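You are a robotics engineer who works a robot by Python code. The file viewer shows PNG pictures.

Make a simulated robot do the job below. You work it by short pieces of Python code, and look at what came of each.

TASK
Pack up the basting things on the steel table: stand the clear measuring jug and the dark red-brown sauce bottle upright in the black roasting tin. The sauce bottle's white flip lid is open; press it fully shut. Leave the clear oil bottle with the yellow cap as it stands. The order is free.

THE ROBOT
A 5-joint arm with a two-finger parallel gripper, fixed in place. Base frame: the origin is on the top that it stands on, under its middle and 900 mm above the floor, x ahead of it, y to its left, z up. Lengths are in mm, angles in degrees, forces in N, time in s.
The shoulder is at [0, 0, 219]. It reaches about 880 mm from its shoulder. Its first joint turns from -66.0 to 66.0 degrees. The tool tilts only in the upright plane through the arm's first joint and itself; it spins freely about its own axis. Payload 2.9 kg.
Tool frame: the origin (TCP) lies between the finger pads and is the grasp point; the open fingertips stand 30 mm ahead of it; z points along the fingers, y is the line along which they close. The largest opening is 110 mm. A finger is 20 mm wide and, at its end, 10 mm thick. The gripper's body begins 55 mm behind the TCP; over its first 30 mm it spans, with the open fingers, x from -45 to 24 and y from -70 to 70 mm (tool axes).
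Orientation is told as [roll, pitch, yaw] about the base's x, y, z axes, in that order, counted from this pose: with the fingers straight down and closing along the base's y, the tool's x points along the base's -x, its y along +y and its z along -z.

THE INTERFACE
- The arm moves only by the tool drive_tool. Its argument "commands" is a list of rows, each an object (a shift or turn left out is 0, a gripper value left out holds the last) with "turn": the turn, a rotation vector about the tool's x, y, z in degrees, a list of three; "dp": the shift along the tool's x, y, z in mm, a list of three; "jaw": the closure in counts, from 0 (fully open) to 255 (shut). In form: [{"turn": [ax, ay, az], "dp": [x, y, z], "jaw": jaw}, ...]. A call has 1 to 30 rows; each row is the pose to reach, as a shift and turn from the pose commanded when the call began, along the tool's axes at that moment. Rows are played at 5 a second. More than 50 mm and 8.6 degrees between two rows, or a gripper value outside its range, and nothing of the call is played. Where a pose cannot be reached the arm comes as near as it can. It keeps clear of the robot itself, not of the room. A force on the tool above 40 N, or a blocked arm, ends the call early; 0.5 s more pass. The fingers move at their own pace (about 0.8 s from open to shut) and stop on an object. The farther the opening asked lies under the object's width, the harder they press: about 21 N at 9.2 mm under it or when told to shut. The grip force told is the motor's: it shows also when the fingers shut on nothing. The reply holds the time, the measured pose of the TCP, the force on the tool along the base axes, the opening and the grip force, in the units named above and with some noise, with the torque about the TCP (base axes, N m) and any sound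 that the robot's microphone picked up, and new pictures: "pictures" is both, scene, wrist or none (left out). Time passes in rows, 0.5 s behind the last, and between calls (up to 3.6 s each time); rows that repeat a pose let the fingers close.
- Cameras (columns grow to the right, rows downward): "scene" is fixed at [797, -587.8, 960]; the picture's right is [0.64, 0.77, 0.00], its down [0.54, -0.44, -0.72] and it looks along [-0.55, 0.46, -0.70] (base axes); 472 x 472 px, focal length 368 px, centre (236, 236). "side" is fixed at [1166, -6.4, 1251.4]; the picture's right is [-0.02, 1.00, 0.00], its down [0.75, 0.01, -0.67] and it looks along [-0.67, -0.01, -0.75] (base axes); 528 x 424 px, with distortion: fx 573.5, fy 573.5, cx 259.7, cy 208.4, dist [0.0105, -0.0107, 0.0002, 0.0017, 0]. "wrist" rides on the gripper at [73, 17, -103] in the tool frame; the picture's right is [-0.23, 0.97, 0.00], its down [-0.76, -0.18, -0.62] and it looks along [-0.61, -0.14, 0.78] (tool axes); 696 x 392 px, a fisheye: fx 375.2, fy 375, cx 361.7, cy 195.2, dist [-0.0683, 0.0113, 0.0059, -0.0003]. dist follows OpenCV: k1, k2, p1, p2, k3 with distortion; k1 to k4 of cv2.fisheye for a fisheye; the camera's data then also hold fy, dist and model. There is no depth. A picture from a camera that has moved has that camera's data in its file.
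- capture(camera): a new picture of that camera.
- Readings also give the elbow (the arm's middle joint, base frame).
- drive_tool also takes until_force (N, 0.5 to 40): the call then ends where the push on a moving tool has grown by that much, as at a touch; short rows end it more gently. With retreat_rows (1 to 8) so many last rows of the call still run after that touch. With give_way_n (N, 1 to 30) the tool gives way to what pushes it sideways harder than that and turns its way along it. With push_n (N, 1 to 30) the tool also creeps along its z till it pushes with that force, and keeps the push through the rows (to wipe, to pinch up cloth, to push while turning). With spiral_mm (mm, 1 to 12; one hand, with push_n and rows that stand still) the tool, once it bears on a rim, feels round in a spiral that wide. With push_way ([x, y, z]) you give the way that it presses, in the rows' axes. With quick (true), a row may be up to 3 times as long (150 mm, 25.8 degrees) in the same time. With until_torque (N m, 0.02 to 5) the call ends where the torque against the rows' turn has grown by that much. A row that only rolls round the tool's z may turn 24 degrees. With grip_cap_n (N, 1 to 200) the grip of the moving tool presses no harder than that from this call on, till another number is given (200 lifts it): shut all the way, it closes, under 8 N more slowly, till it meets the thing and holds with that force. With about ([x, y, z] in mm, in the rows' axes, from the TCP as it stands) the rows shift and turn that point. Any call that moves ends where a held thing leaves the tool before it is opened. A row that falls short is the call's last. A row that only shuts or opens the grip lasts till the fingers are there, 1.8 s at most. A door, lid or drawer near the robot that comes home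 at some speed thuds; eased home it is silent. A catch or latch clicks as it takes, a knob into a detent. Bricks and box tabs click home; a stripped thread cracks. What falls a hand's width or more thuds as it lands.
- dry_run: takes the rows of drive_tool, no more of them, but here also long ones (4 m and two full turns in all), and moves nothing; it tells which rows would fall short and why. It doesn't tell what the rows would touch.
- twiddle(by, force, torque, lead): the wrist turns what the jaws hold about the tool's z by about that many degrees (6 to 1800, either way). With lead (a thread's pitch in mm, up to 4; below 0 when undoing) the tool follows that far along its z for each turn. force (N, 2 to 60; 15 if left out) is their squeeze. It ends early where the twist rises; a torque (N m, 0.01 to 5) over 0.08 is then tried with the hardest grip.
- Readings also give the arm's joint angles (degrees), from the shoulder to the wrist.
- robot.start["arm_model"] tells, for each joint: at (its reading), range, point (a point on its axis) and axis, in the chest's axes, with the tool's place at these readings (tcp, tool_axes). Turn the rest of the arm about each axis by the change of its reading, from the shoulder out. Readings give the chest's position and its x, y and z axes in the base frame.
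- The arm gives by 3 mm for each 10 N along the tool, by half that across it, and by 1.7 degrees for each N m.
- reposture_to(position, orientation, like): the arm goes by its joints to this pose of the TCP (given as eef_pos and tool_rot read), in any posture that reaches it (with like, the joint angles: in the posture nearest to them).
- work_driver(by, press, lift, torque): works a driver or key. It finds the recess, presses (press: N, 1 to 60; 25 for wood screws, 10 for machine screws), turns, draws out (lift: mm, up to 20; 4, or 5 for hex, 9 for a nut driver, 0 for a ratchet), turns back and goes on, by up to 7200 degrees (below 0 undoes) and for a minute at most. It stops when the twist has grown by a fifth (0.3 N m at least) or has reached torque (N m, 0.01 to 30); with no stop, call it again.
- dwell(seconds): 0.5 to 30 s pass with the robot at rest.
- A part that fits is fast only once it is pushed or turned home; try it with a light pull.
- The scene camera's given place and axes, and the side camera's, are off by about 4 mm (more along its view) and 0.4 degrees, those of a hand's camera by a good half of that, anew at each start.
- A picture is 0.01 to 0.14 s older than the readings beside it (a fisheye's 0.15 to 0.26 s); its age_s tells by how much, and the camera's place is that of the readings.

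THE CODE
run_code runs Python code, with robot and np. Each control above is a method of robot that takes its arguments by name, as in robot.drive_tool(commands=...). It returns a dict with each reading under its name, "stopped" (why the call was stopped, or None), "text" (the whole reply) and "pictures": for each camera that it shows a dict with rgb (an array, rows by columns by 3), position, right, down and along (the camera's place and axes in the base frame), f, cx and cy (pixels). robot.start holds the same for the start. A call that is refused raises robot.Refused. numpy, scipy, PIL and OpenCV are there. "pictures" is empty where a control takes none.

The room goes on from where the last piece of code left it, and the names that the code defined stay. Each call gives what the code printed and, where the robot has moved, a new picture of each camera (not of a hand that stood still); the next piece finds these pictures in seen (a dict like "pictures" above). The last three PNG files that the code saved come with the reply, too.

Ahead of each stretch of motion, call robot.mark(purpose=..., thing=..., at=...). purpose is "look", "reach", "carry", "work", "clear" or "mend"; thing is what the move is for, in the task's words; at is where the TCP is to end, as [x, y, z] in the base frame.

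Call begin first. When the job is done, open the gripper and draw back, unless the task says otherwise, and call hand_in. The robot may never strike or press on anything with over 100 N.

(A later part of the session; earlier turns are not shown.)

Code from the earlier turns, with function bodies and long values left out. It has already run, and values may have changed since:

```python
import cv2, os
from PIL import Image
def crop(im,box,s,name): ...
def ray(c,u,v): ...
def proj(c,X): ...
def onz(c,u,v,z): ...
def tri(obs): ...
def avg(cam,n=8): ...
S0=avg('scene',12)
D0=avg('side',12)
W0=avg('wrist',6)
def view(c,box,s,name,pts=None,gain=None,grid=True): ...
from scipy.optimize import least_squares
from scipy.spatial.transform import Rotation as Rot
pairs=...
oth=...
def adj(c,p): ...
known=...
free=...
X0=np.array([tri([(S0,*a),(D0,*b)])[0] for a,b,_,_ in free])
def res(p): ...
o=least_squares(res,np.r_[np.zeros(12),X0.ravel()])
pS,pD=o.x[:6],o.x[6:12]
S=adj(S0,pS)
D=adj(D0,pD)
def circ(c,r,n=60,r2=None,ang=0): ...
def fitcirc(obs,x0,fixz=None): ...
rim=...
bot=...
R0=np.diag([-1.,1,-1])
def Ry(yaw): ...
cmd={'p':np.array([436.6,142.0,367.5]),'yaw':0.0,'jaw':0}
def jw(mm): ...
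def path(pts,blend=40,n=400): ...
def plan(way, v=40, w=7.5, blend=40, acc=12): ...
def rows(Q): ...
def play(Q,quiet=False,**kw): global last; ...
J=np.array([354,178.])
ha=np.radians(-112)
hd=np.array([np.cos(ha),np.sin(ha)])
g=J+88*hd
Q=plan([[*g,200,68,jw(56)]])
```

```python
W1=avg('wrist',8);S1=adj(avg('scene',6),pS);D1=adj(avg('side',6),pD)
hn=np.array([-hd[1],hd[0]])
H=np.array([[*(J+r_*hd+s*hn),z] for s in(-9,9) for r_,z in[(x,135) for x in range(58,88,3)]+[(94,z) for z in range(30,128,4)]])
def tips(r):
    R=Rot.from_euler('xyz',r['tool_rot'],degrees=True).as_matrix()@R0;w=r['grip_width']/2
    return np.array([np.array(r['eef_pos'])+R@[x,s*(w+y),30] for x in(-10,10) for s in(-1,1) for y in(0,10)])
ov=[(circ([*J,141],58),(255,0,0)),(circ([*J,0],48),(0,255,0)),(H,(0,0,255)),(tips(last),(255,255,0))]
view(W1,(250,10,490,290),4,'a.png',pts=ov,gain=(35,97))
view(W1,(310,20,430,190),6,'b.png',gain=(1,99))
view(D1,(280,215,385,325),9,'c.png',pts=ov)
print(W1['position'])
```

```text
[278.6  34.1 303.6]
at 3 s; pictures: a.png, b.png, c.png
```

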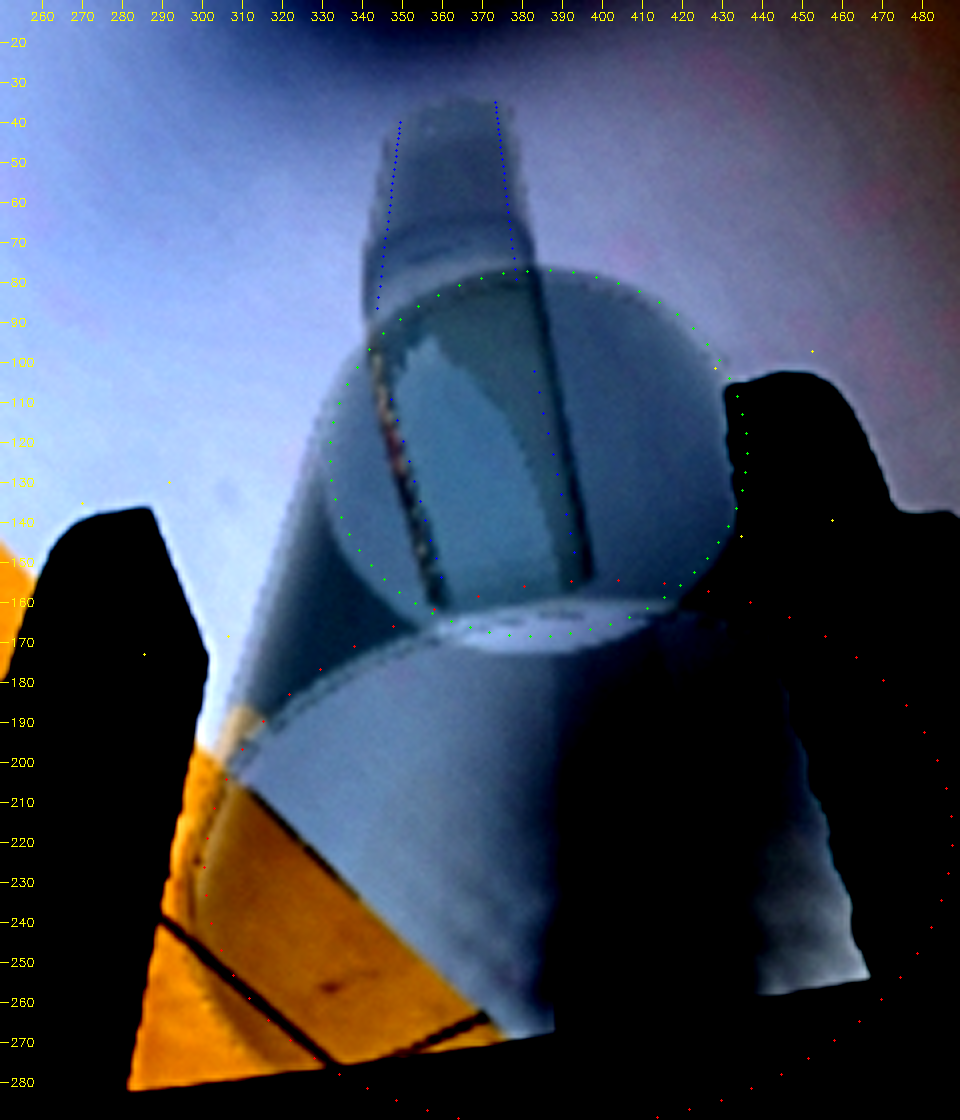

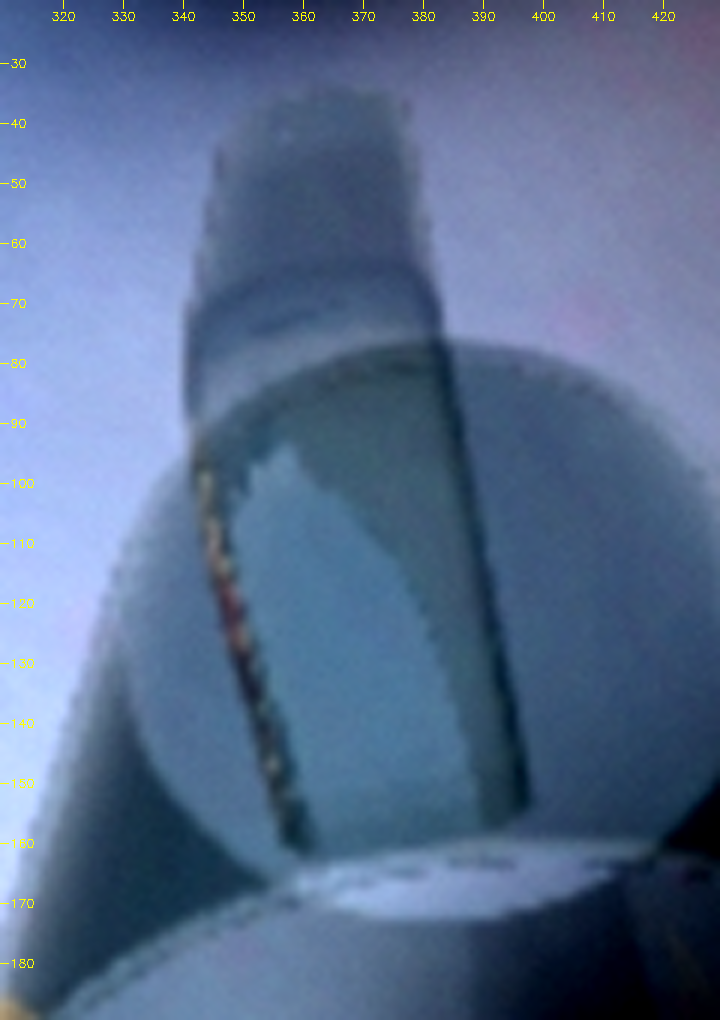

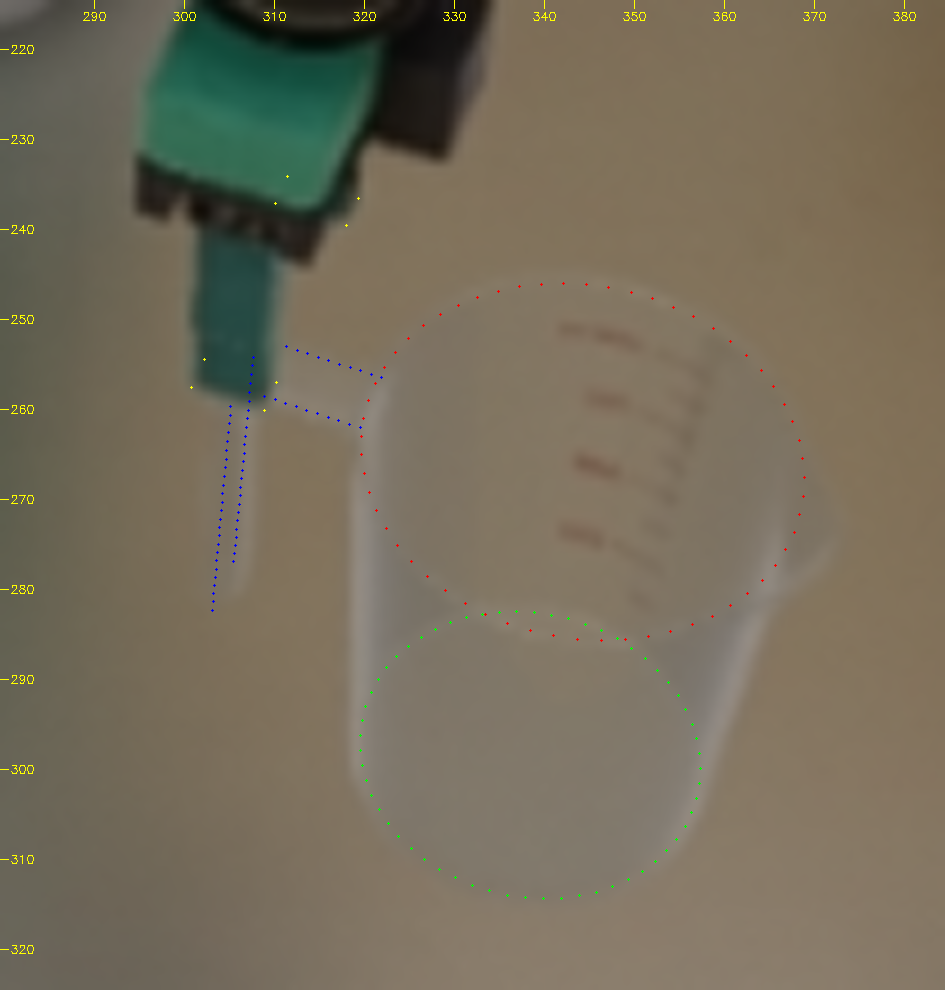

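```python
g=J+89*hd
Q=plan([[*g,115,68,jw(44)]],v=30,acc=10)
Q=np.vstack([Q,[*g,115,68,255]])
r=play(Q)
```

```text
7 rows; stopped: None
time: 5.5
eef_pos: [321.8, 94.7, 114.4]
tool_rot: [-0.1, 0.0, 68.2]
contact_force: [0.5, 0.4, -0.5]
ft_torque: [0.04, 0.03, -0.01]
grip_width: 21.9
grip_force: 21.6
joint angles: [-16.4, 9.6, 0.0, 128.4, 0.0, 42.0, -51.7]
joints allow a turn about the tool's z of: [220.0, -120.0]
at 6 s; pictures: scene, wrist, side
```

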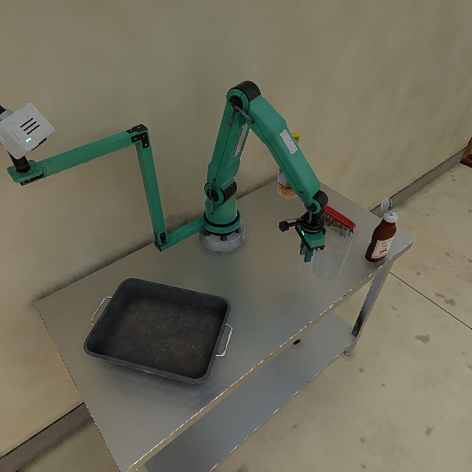

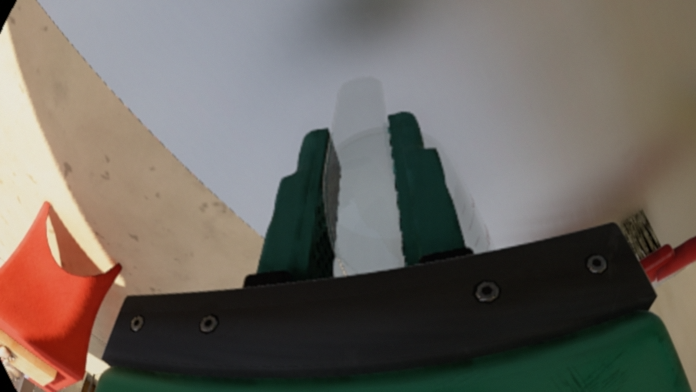

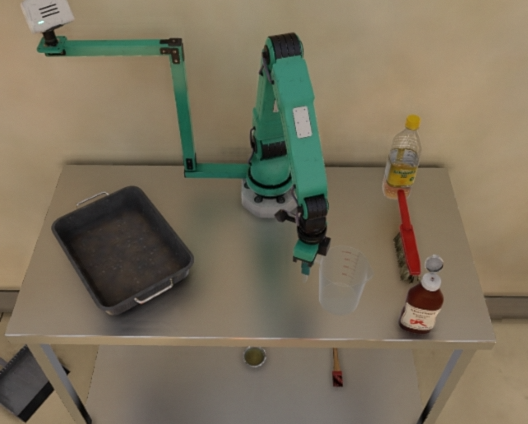

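```python
T=np.array([190,-358.])
Q=plan([[*g,228,56,255],[335,-125,235,-14,255],[*T,228,-80,255],[*T,130,-80,255]],v=42,w=8,blend=[45,110,45],acc=12)
print(Q.round());print(robot.dry_run(commands=rows(Q))['text'])
robot.mark(purpose='carry',thing='clear measuring jug',at=[190,-358,118])
r=play(Q)
```

```text
[[ 321.   95.  121.   67.  255.]
 [ 321.   95.  138.   66.  255.]
 [ 321.   95.  167.   62.  255.]
 [ 321.   91.  206.   57.  255.]
 [ 322.   73.  225.   49.  255.]
 [ 324.   49.  229.   41.  255.]
 [ 325.   24.  230.   33.  255.]
 [ 327.   -1.  231.   26.  255.]
 [ 328.  -25.  232.   18.  255.]
 [ 328.  -50.  232.   10.  255.]
 [ 327.  -76.  233.    2.  255.]
 [ 323. -101.  233.   -6.  255.]
 [ 317. -127.  233.  -14.  255.]
 [ 308. -154.  233.  -22.  255.]
 [ 297. -181.  233.  -30.  255.]
 [ 283. -208.  232.  -38.  255.]
 [ 266. -236.  232.  -45.  255.]
 [ 249. -264.  231.  -53.  255.]
 [ 231. -291.  230.  -61.  255.]
 [ 214. -319.  229.  -69.  255.]
 [ 197. -347.  219.  -77.  255.]
 [ 190. -358.  182.  -80.  255.]
 [ 190. -358.  153.  -80.  255.]
 [ 190. -358.  136.  -80.  255.]
 [ 190. -358.  130.  -80.  255.]]
every row is in reach
25 rows; stopped: None
time: 11.0
eef_pos: [190.1, -359.2, 130.9]
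tool_rot: [0.1, 0.1, -80.2]
contact_force: [-0.2, 1.3, -2.1]
ft_torque: [0.12, 0.03, -0.02]
grip_width: 21.9
grip_force: 21.0
joint angles: [62.1, 17.8, 0.0, 113.6, 0.0, 48.8, 18.0]
joints allow a turn about the tool's z of: [150.0, -190.0]
at 11 s; pictures: scene, wrist, side
```

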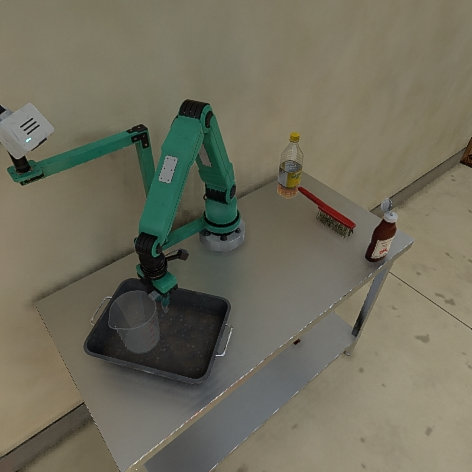

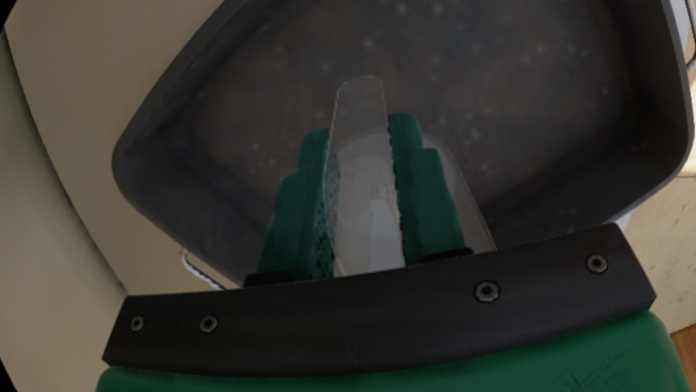

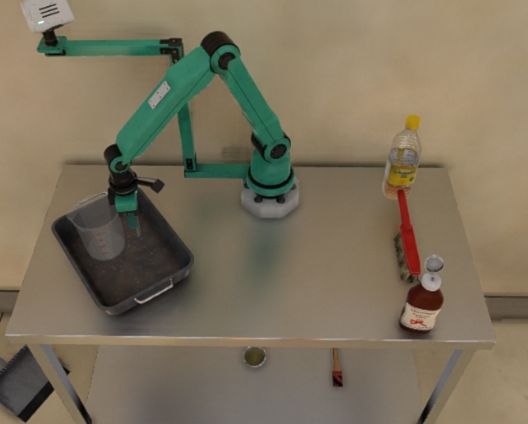

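```python
Q=[[*T,z,-80,255] for z in(126,122,120,118.5,117,115.5)]
r=play(Q,until_force=2.5)
```

```text
6 rows; stopped: stopped in row 6: the force on the tool changed by as much as was asked; the commanded pose now lies on the row's line, as far along as the tool got
time: 12.7
eef_pos: [190.6, -357.6, 119.1]
tool_rot: [0.1, 0.0, -80.2]
contact_force: [0.3, 0.7, -1.8]
ft_torque: [0.09, -0.01, -0.01]
grip_width: 21.9
grip_force: 21.5
joint angles: [62.0, 18.9, 0.0, 114.3, 0.0, 46.9, 18.0]
joints allow a turn about the tool's z of: [150.0, -190.0]
stopped in row 6: the force on the tool changed by as much as was asked; the commanded pose now lies on the row's line, as far along as the tool got
at 13 s; pictures: scene, wrist, side
```

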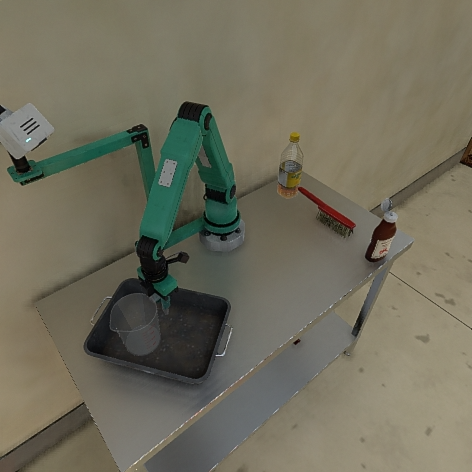

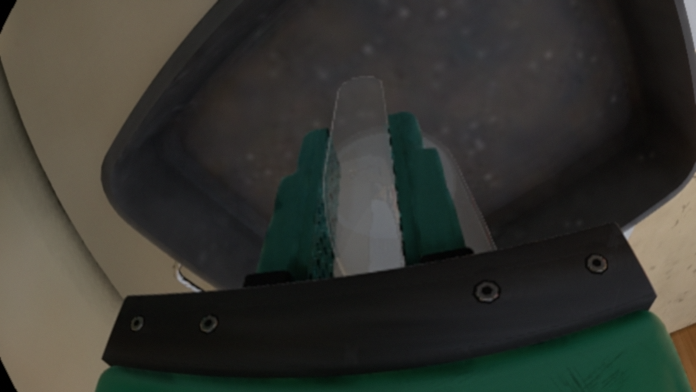

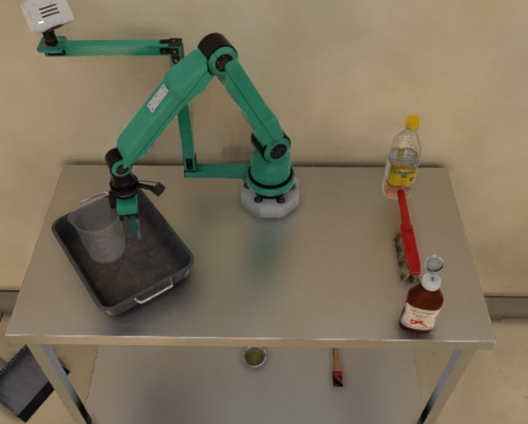

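```python
B=np.array([427.5,359.])
def lidpts(B,hang,op,zh=196,R=20,hr=21,th=9):
    a=np.radians(hang);h=np.array([np.cos(a),np.sin(a),0]);n=np.array([-h[1],h[0],0]);o=np.radians(op)
    Hh=np.array([*B,zh])+hr*h;e=-h*np.cos(o)+np.array([0,0,1])*np.sin(o);up=h*np.sin(o)+np.array([0,0,1])*np.cos(o)
    t=np.linspace(0,2*np.pi,40,endpoint=False)[:,None]
    c=Hh+hr*e+R*(np.cos(t)*e+np.sin(t)*n)
    return c,c+th*up
l0,l1=lidpts(B,172,108)
ov=[(circ([*B,194],20,40),(255,0,0)),(circ([*B,180],20,40),(0,255,0)),(l0,(0,0,255)),(l1,(0,255,255))]+[(circ([*B,z],43,60,28,82),(255,255,0)) for z in(10,125)]
view(S,(355,190,410,270),13,'a.png',pts=ov)
view(D,(385,245,460,340),11,'b.png',pts=ov)
view(W0,(520,0,660,60),8,'c.png',pts=ov)
```

```text
at 13 s; pictures: a.png, b.png, c.png
```

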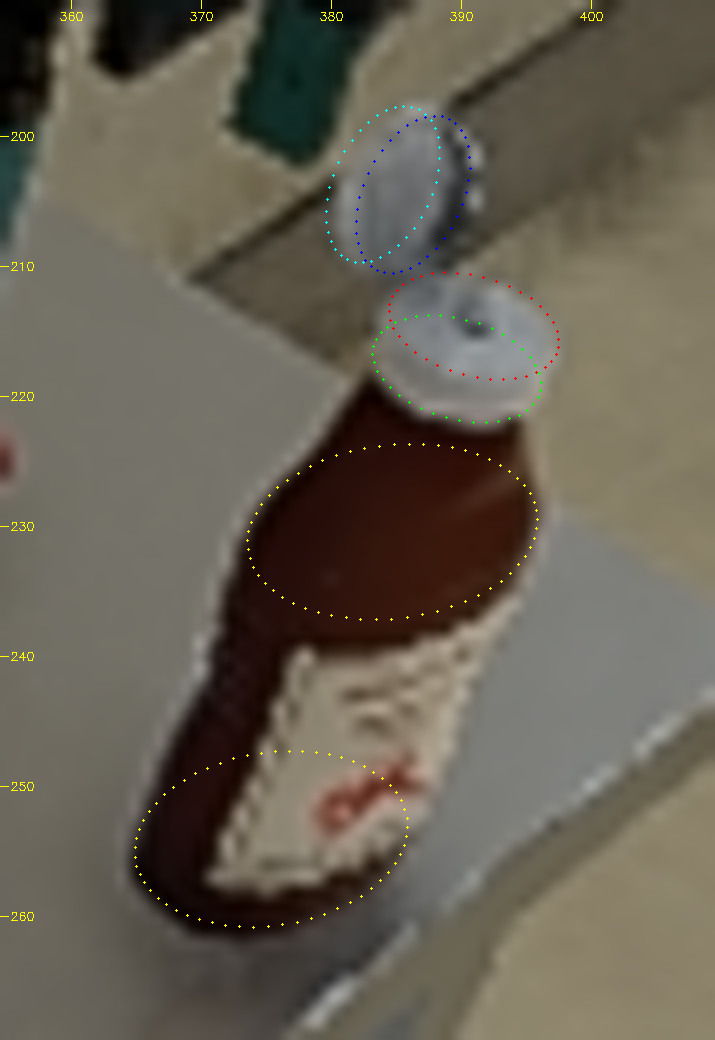

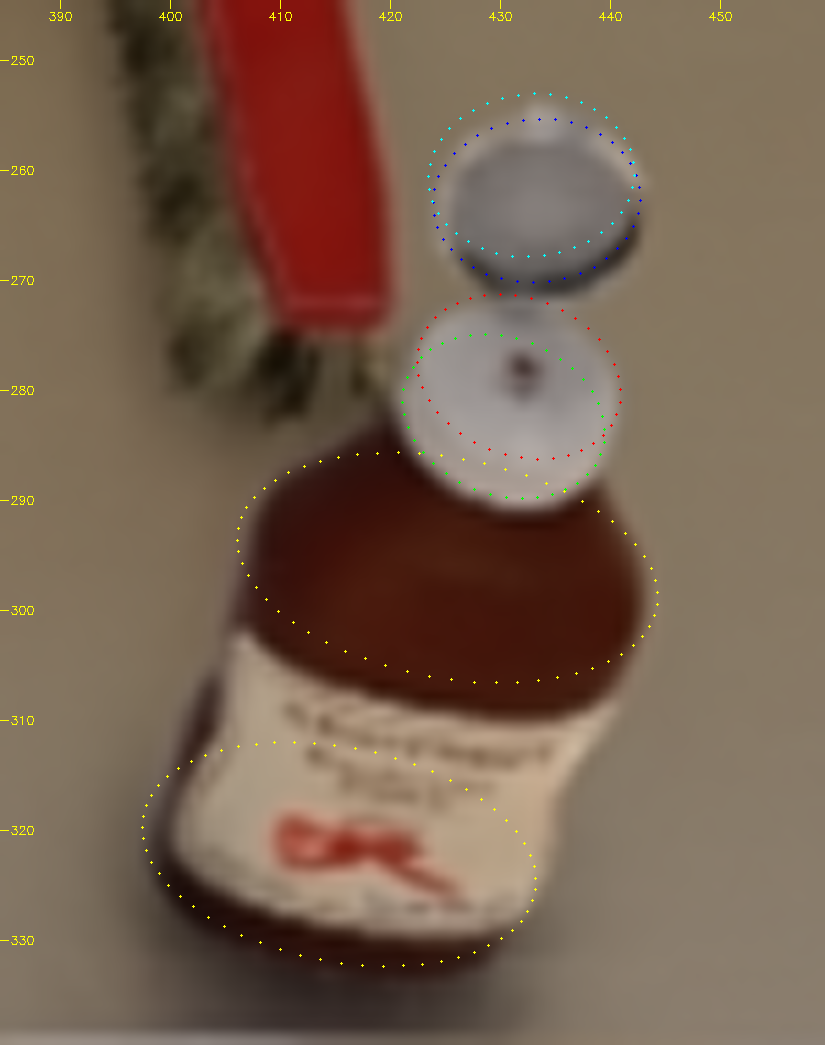

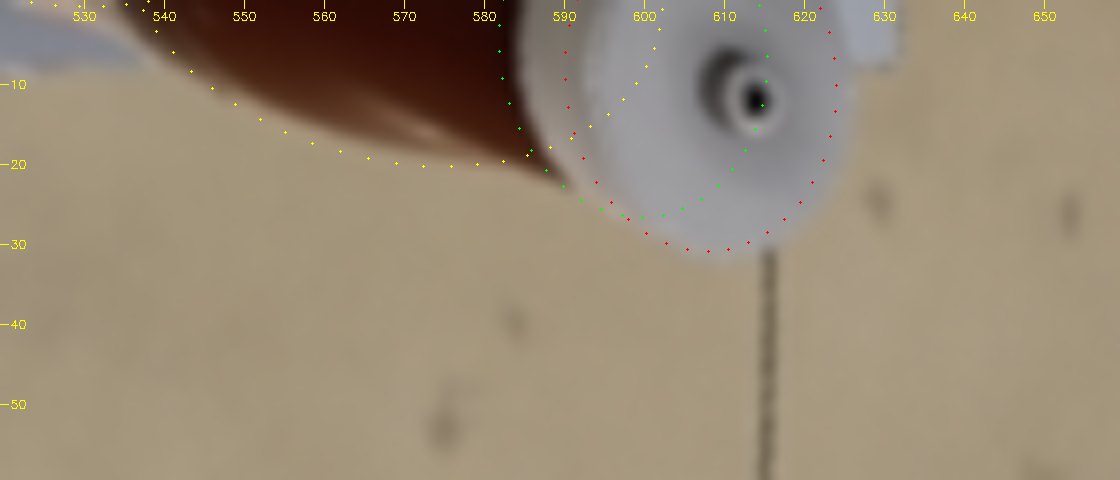

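```python
cmd['p']=np.array([190,-358,119.1])
robot.mark(purpose='clear',thing='clear measuring jug',at=[190,-358,200])
r=play([[*T,117.6,-80,255],[*T,117.6,-80,jw(50)]])
Q=plan([[*T,235,-80,jw(50)],[455,-90,300,-48,jw(76)],[428,359,320,-8,jw(76)],[428,359,262,-8,jw(76)]],v=48,w=8,blend=[50,200,35],acc=13)
print(Q.round());print(robot.dry_run(commands=rows(Q))['text'])
robot.mark(purpose='reach',thing='dark red-brown sauce bottle',at=[428,359,208])
if r['grip_width']>42: r=play(Q)
```

```text
2 rows; stopped: None
time: 13.6
eef_pos: [190.3, -358.8, 117.3]
tool_rot: [0.1, 0.0, -80.2]
contact_force: [-0.1, -0.8, 0.5]
ft_torque: [-0.01, -0.02, 0.0]
grip_width: 49.8
grip_force: 0.1
joint angles: [62.0, 19.1, 0.0, 114.4, 0.0, 46.6, 18.0]
joints allow a turn about the tool's z of: [150.0, -190.0]
[[ 190. -358.  124.  -80.  139.]
 [ 190. -358.  143.  -80.  139.]
 [ 190. -358.  174.  -80.  139.]
 [ 195. -353.  217.  -79.  138.]
 [ 222. -326.  243.  -76.  132.]
 [ 254. -293.  251.  -72.  124.]
 [ 287. -260.  259.  -68.  117.]
 [ 320. -227.  267.  -64.  110.]
 [ 351. -192.  275.  -60.  102.]
 [ 379. -154.  282.  -56.   96.]
 [ 402. -114.  289.  -52.   91.]
 [ 420.  -70.  294.  -47.   86.]
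 [ 433.  -25.  299.  -43.   83.]
 [ 441.   21.  304.  -38.   81.]
 [ 444.   68.  307.  -34.   79.]
 [ 443.  115.  309.  -30.   79.]
 [ 440.  163.  311.  -25.   79.]
 [ 437.  210.  313.  -21.   79.]
 [ 434.  257.  315.  -17.   79.]
 [ 431.  304.  318.  -13.   79.]
 [ 429.  347.  314.   -9.   79.]
 [ 428.  359.  287.   -8.   79.]
 [ 428.  359.  268.   -8.   79.]
 [ 428.  359.  262.   -8.   79.]]
every row is in reach
24 rows; stopped: None
time: 18.9
eef_pos: [428.0, 358.6, 261.7]
tool_rot: [-0.1, 0.1, -8.0]
contact_force: [0.8, 0.2, 0.8]
ft_torque: [-0.03, -0.02, 0.01]
grip_width: 76.0
grip_force: 0.0
joint angles: [-40.0, 34.8, 0.0, 63.2, 0.0, 82.0, 48.1]
joints allow a turn about the tool's z of: [120.0, -220.0]
at 19 s; pictures: scene, wrist, side
```

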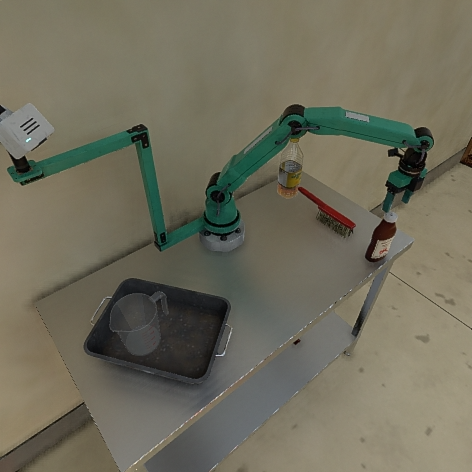

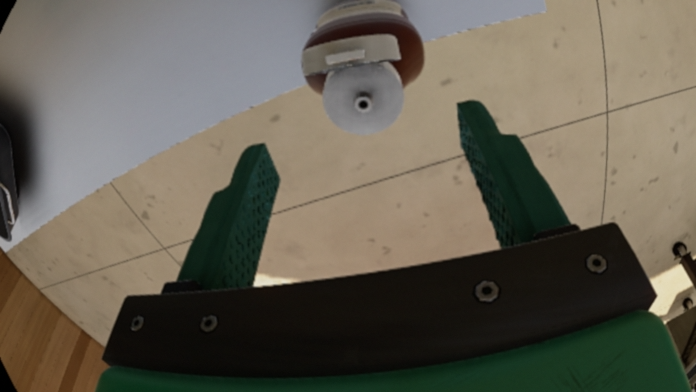

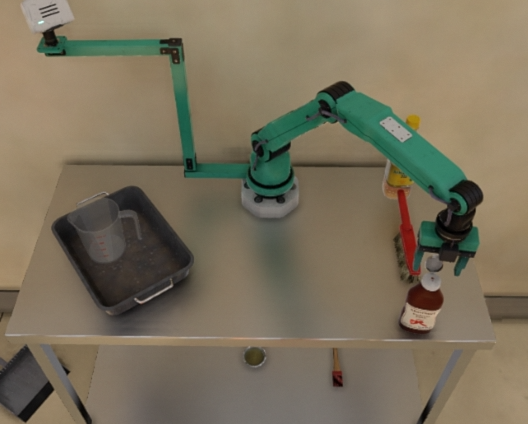

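```python
W2=avg('wrist',8);S2=adj(avg('scene',6),pS);D2=adj(avg('side',6),pD)
print(tri([(W2,364,103),(S,391,213.7),(D,432,277.8)]),tri([(W2,364,103),(W0,613.9,12)]),tri([(W2,364,103),(W0,613.9,12),(S,391,213.7),(D,432,277.8)]))
l0,l1=lidpts(B,172,105,zh=194)
ov=[(circ([*B,193],20,40),(255,0,0)),(circ([*B,179],20,40),(0,255,0)),(l0,(0,0,255)),(l1,(0,255,255)),(tips(last),(255,255,0))]+[(circ([*B,z],42,60,28,82),(255,255,0)) for z in(125,)]
view(W2,(235,0,500,190),4,'a.png',pts=ov)
view(W2,(290,10,430,140),7,'b.png')
view(D2,(400,225,490,310),11,'c.png',pts=ov)
```

```text
(array([427.9, 359.3, 197.6]), [1.6, 1.3, 0.4]) (array([427.7, 360.9, 201.3]), [0.0, 0.0]) (array([427.9, 359.9, 198.6]), [1.0, 2.4, 2.1, 1.3])
at 19 s; pictures: a.png, b.png, c.png
```

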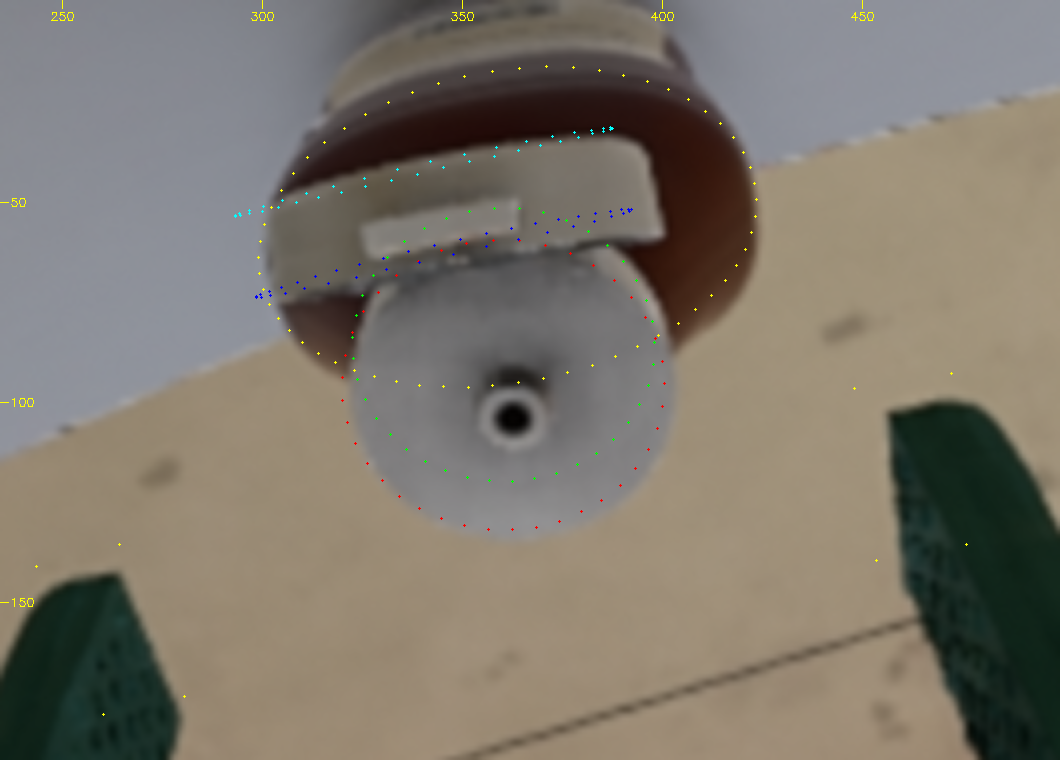

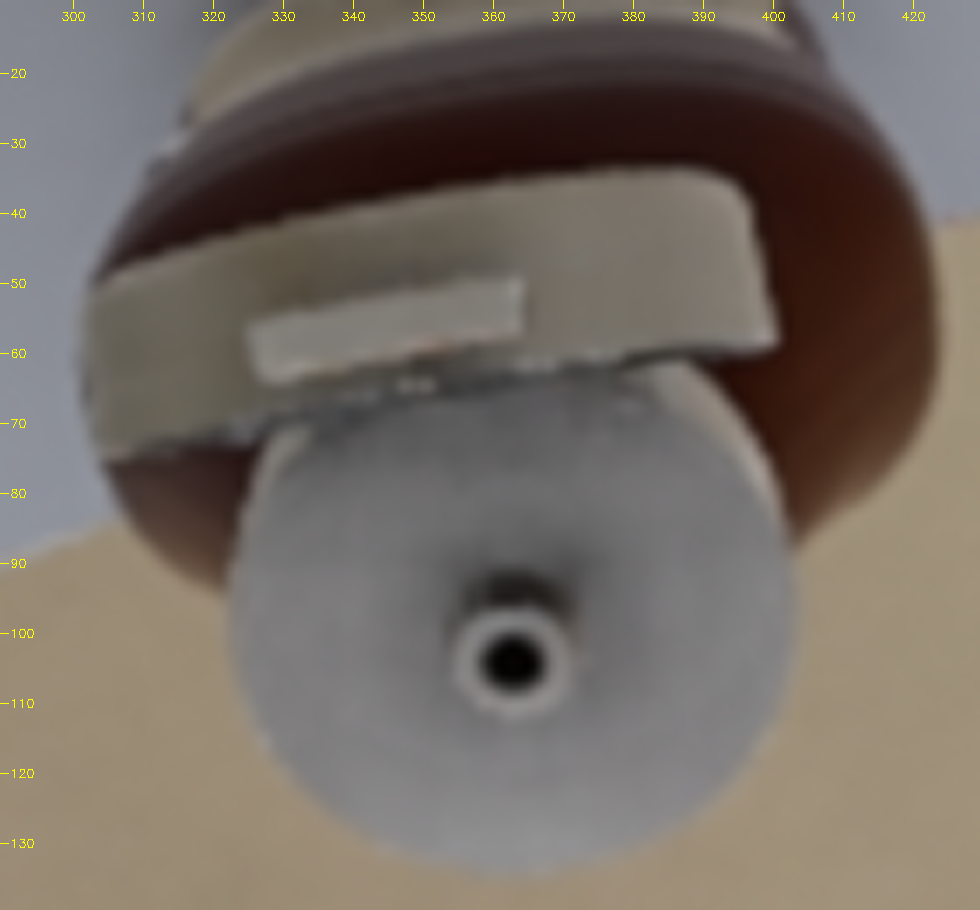

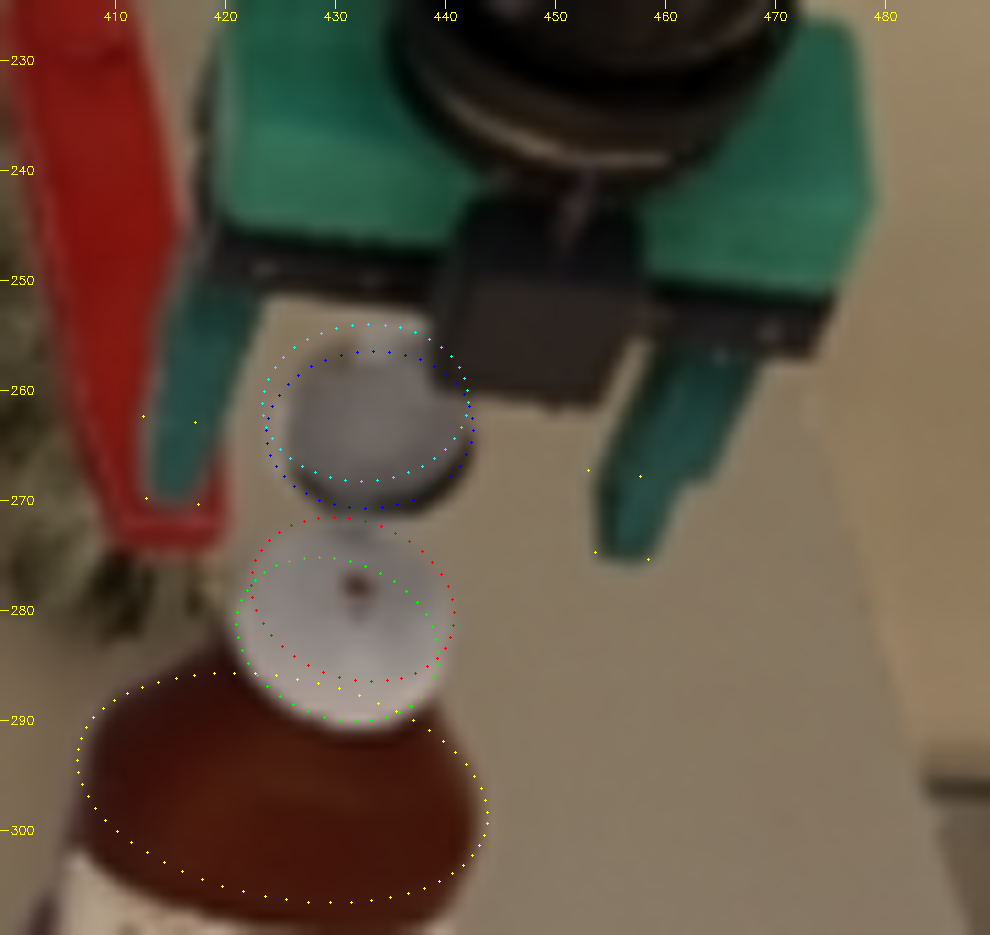

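```python
B=np.array([428.2,359.4])
Q=plan([[*B,206.5,-9,jw(60)]],v=25,acc=10)
Q=np.vstack([Q,[*B,206.5,-9,255]])
r=play(Q)
```

```text
6 rows; stopped: None
time: 20.8
eef_pos: [428.4, 360.0, 206.3]
tool_rot: [-0.1, 0.1, -9.2]
contact_force: [-1.0, 0.1, 1.9]
ft_torque: [0.07, 0.05, -0.01]
grip_width: 39.5
grip_force: 21.2
joint angles: [-40.1, 36.2, 0.0, 70.3, 0.0, 73.6, 49.2]
joints allow a turn about the tool's z of: [120.0, -220.0]
at 21 s; pictures: scene, wrist, side
```

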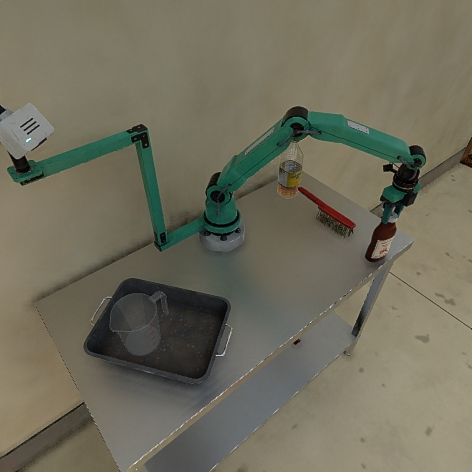

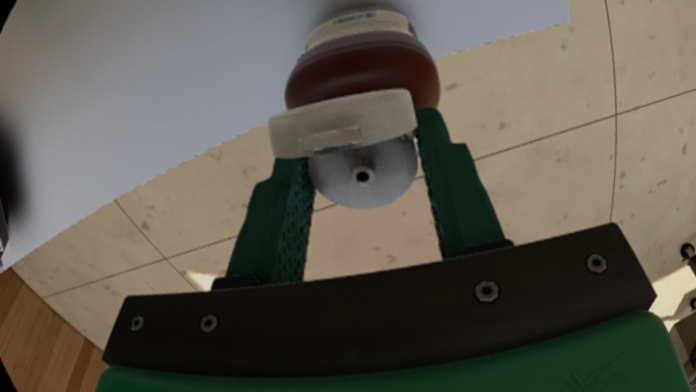

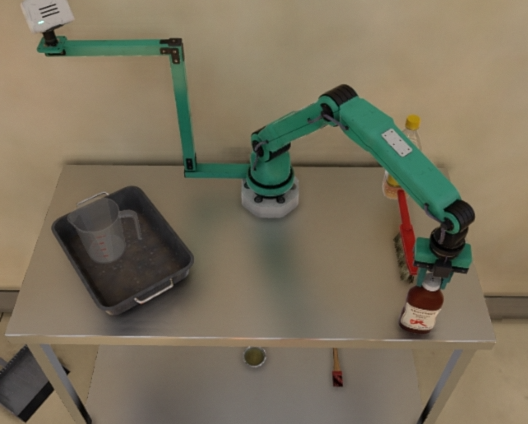

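```python
W3=avg('wrist',4)
Bt=np.array([290,-343.])
robot.mark(purpose='carry',thing='dark red-brown sauce bottle',at=[290,-343,210])
Q=plan([[*B,225,-9,255],[424,350,245,-10,255]],v=20,acc=8,blend=10)
r=play(Q)
W4=avg('wrist',4)
Image.fromarray(cv2.resize(np.hstack([W3['rgb'][0:230,250:470],W4['rgb'][0:230,250:470]]),None,fx=2.5,fy=2.5,interpolation=cv2.INTER_CUBIC)).save('a.png')
```

```text
5 rows; stopped: None
time: 22.4
eef_pos: [423.5, 349.9, 242.9]
tool_rot: [-0.2, 0.1, -9.9]
contact_force: [0.1, -0.6, -5.5]
ft_torque: [-0.02, 0.01, 0.03]
grip_width: 39.5
grip_force: 21.3
joint angles: [-39.5, 33.2, 0.0, 68.8, 0.0, 78.1, 49.3]
joints allow a turn about the tool's z of: [120.0, -220.0]
at 22 s; pictures: scene, wrist, side, a.png
```

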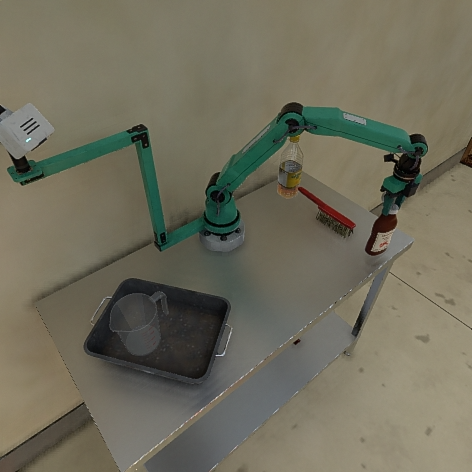

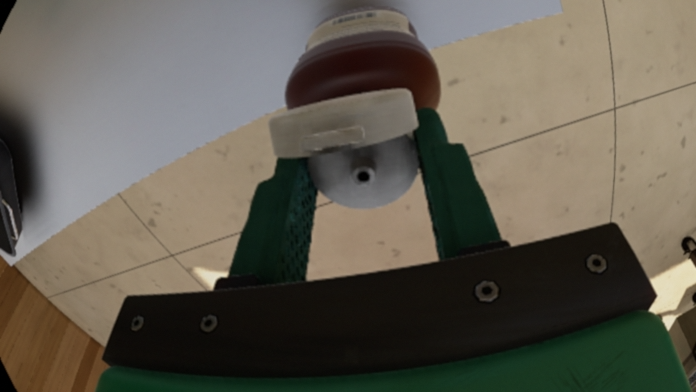

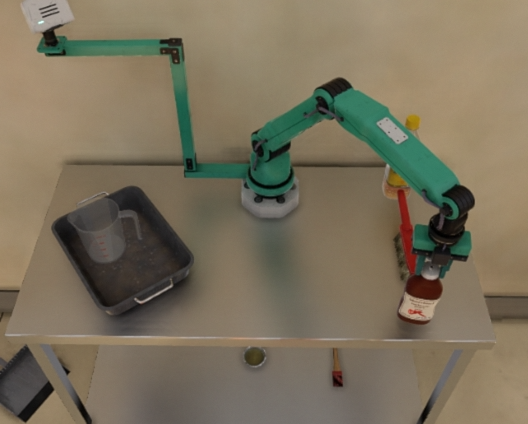

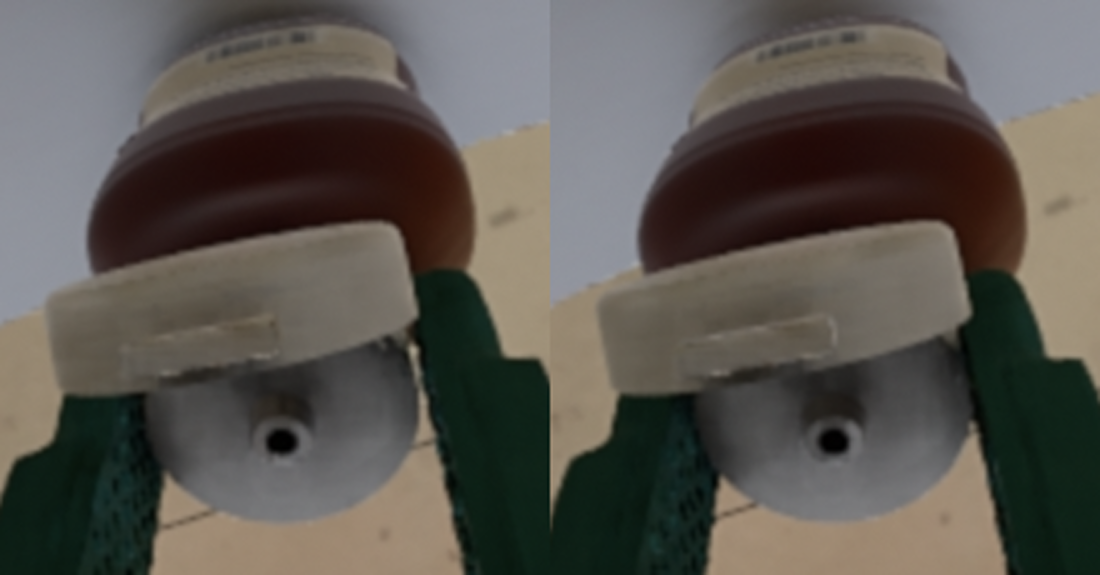

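```python
Q=plan([[405,240,315,-22,255],[370,-60,322,-58,255],[*Bt,322,-90,255],[*Bt,222,-90,255]],v=42,w=8,blend=[60,120,50],acc=8)
print(Q.round());print(robot.dry_run(commands=rows(Q))['text'])
r=play(Q)
```

```text
[[ 423.  347.  247.  -10.  255.]
 [ 422.  337.  253.  -11.  255.]
 [ 419.  321.  263.  -13.  255.]
 [ 415.  299.  277.  -16.  255.]
 [ 410.  270.  295.  -19.  255.]
 [ 405.  232.  309.  -23.  255.]
 [ 399.  192.  316.  -28.  255.]
 [ 395.  151.  317.  -33.  255.]
 [ 390.  111.  318.  -38.  255.]
 [ 385.   70.  319.  -42.  255.]
 [ 380.   29.  320.  -47.  255.]
 [ 374.  -11.  321.  -52.  255.]
 [ 367.  -52.  321.  -57.  255.]
 [ 358.  -92.  322.  -62.  255.]
 [ 349. -132.  322.  -66.  255.]
 [ 338. -172.  322.  -71.  255.]
 [ 327. -211.  322.  -75.  255.]
 [ 316. -251.  322.  -80.  255.]
 [ 305. -290.  322.  -84.  255.]
 [ 294. -327.  313.  -88.  255.]
 [ 290. -342.  283.  -90.  255.]
 [ 290. -343.  256.  -90.  255.]
 [ 290. -343.  237.  -90.  255.]
 [ 290. -343.  226.  -90.  255.]
 [ 290. -343.  222.  -90.  255.]]
every row is in reach
25 rows; stopped: None
time: 27.7
eef_pos: [290.9, -342.8, 222.2]
tool_rot: [0.0, 0.1, -90.1]
contact_force: [-0.9, -0.3, -6.3]
ft_torque: [0.02, 0.0, 0.0]
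grip_width: 39.5
grip_force: 20.5
joint angles: [49.7, 17.0, 0.0, 97.0, 0.0, 66.1, 40.3]
joints allow a turn about the tool's z of: [130.0, -210.0]
at 28 s; pictures: scene, wrist, side
```

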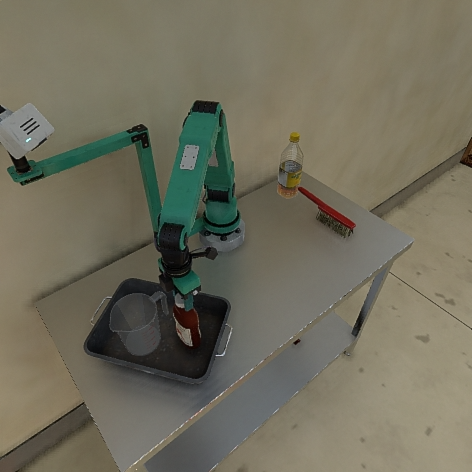

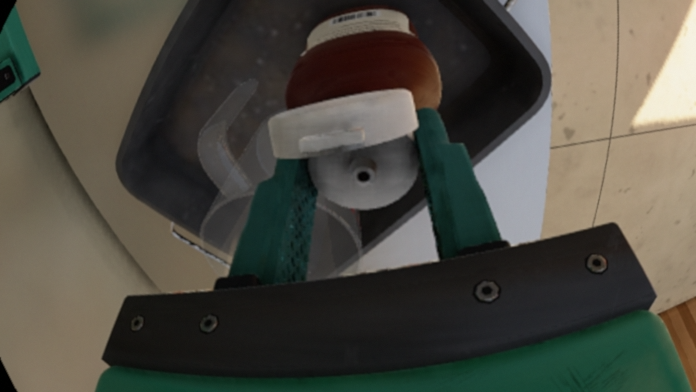

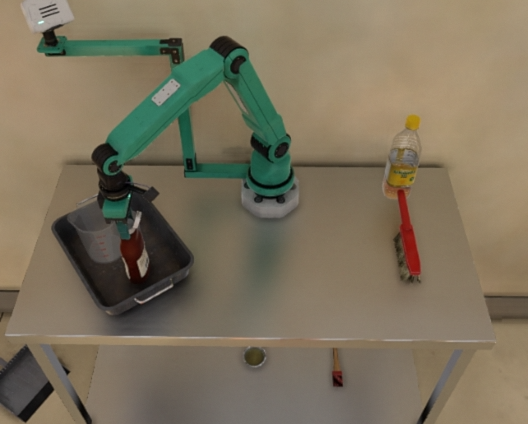

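```python
Q=[[*Bt,z,-90,255] for z in(217.5,213.5,211.5,210,209,208)]
r=play(Q,until_force=6)
```

```text
6 rows; stopped: stopped in row 6: the force on the tool changed by as much as was asked; the commanded pose now lies on the row's line, as far along as the tool got
time: 29.7
eef_pos: [289.7, -343.1, 209.9]
tool_rot: [0.0, 0.1, -90.1]
contact_force: [1.3, -0.6, -4.6]
ft_torque: [-0.08, 0.01, -0.03]
grip_width: 39.5
grip_force: 21.0
joint angles: [49.7, 17.7, 0.0, 98.2, 0.0, 64.2, 40.2]
joints allow a turn about the tool's z of: [130.0, -210.0]
stopped in row 6: the force on the tool changed by as much as was asked; the commanded pose now lies on the row's line, as far along as the tool got
at 30 s; pictures: scene, wrist, side
```

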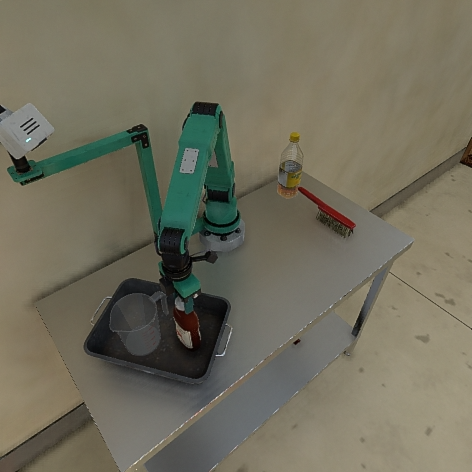

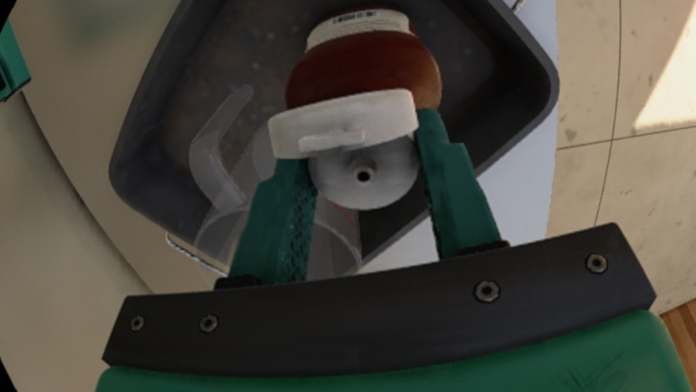

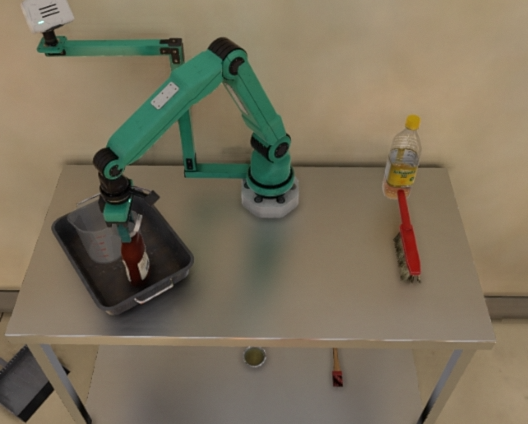

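```python
cmd['p']=np.array([290,-343,210.0])
robot.mark(purpose='clear',thing='dark red-brown sauce bottle',at=[290,-343,209])
r=play([[*Bt,209,-90,255],[*Bt,209,-90,jw(68)]])
robot.mark(purpose='reach',thing="sauce bottle's white flip lid",at=[290,-275,256])
if r['grip_width']>62:
    Q=plan([[290,-330,236,-90,jw(68)],[290,-275,256,-90,jw(68)]],v=25,acc=8,blend=15)
    Q=np.vstack([Q,[290,-275,256,-90,255]]);print(Q.round())
    r=play(Q)
W5=avg('wrist',4);S5=adj(avg('scene',8),pS);D5=adj(avg('side',8),pD)
def model(op):
    l0,l1=lidpts(Bt,90,op,zh=196,th=10.5)
    return [(circ([*Bt,196],20.3,40),(255,0,0)),(circ([*Bt,182],20.3,40),(0,255,0)),(l0,(0,0,255)),(l1,(0,255,255)),(tips(last),(255,255,0))]
view(S5,(155,260,225,355),10,'a.png',pts=model(105))
view(D5,(100,185,180,290),10,'b.png',pts=model(105))
view(W5,(270,80,480,290),4,'c.png',pts=model(105))
```

```text
2 rows; stopped: None
time: 31.1
eef_pos: [289.0, -343.5, 209.7]
tool_rot: [0.0, 0.1, -90.1]
contact_force: [0.1, 0.2, -0.2]
ft_torque: [-0.04, -0.02, -0.01]
grip_width: 68.3
grip_force: 0.0
joint angles: [49.9, 17.7, 0.0, 98.4, 0.0, 64.0, 40.1]
joints allow a turn about the tool's z of: [130.0, -210.0]
[[ 290. -341.  212.  -90.   97.]
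 [ 290. -337.  222.  -90.   97.]
 [ 290. -326.  236.  -90.   97.]
 [ 290. -305.  245.  -90.   97.]
 [ 290. -288.  251.  -90.   97.]
 [ 290. -278.  255.  -90.   97.]
 [ 290. -275.  256.  -90.   97.]
 [ 290. -275.  256.  -90.  255.]]
8 rows; stopped: None
time: 33.7
eef_pos: [289.9, -273.6, 256.4]
tool_rot: [0.0, 0.1, -90.1]
contact_force: [-0.5, 0.0, 0.1]
ft_torque: [-0.02, -0.02, 0.05]
grip_width: 0.1
grip_force: 16.1
joint angles: [43.5, 7.3, 0.0, 103.9, 0.0, 68.9, 46.4]
joints allow a turn about the tool's z of: [120.0, -210.0]
at 34 s; pictures: scene, wrist, side, a.png, b.png, c.png
```

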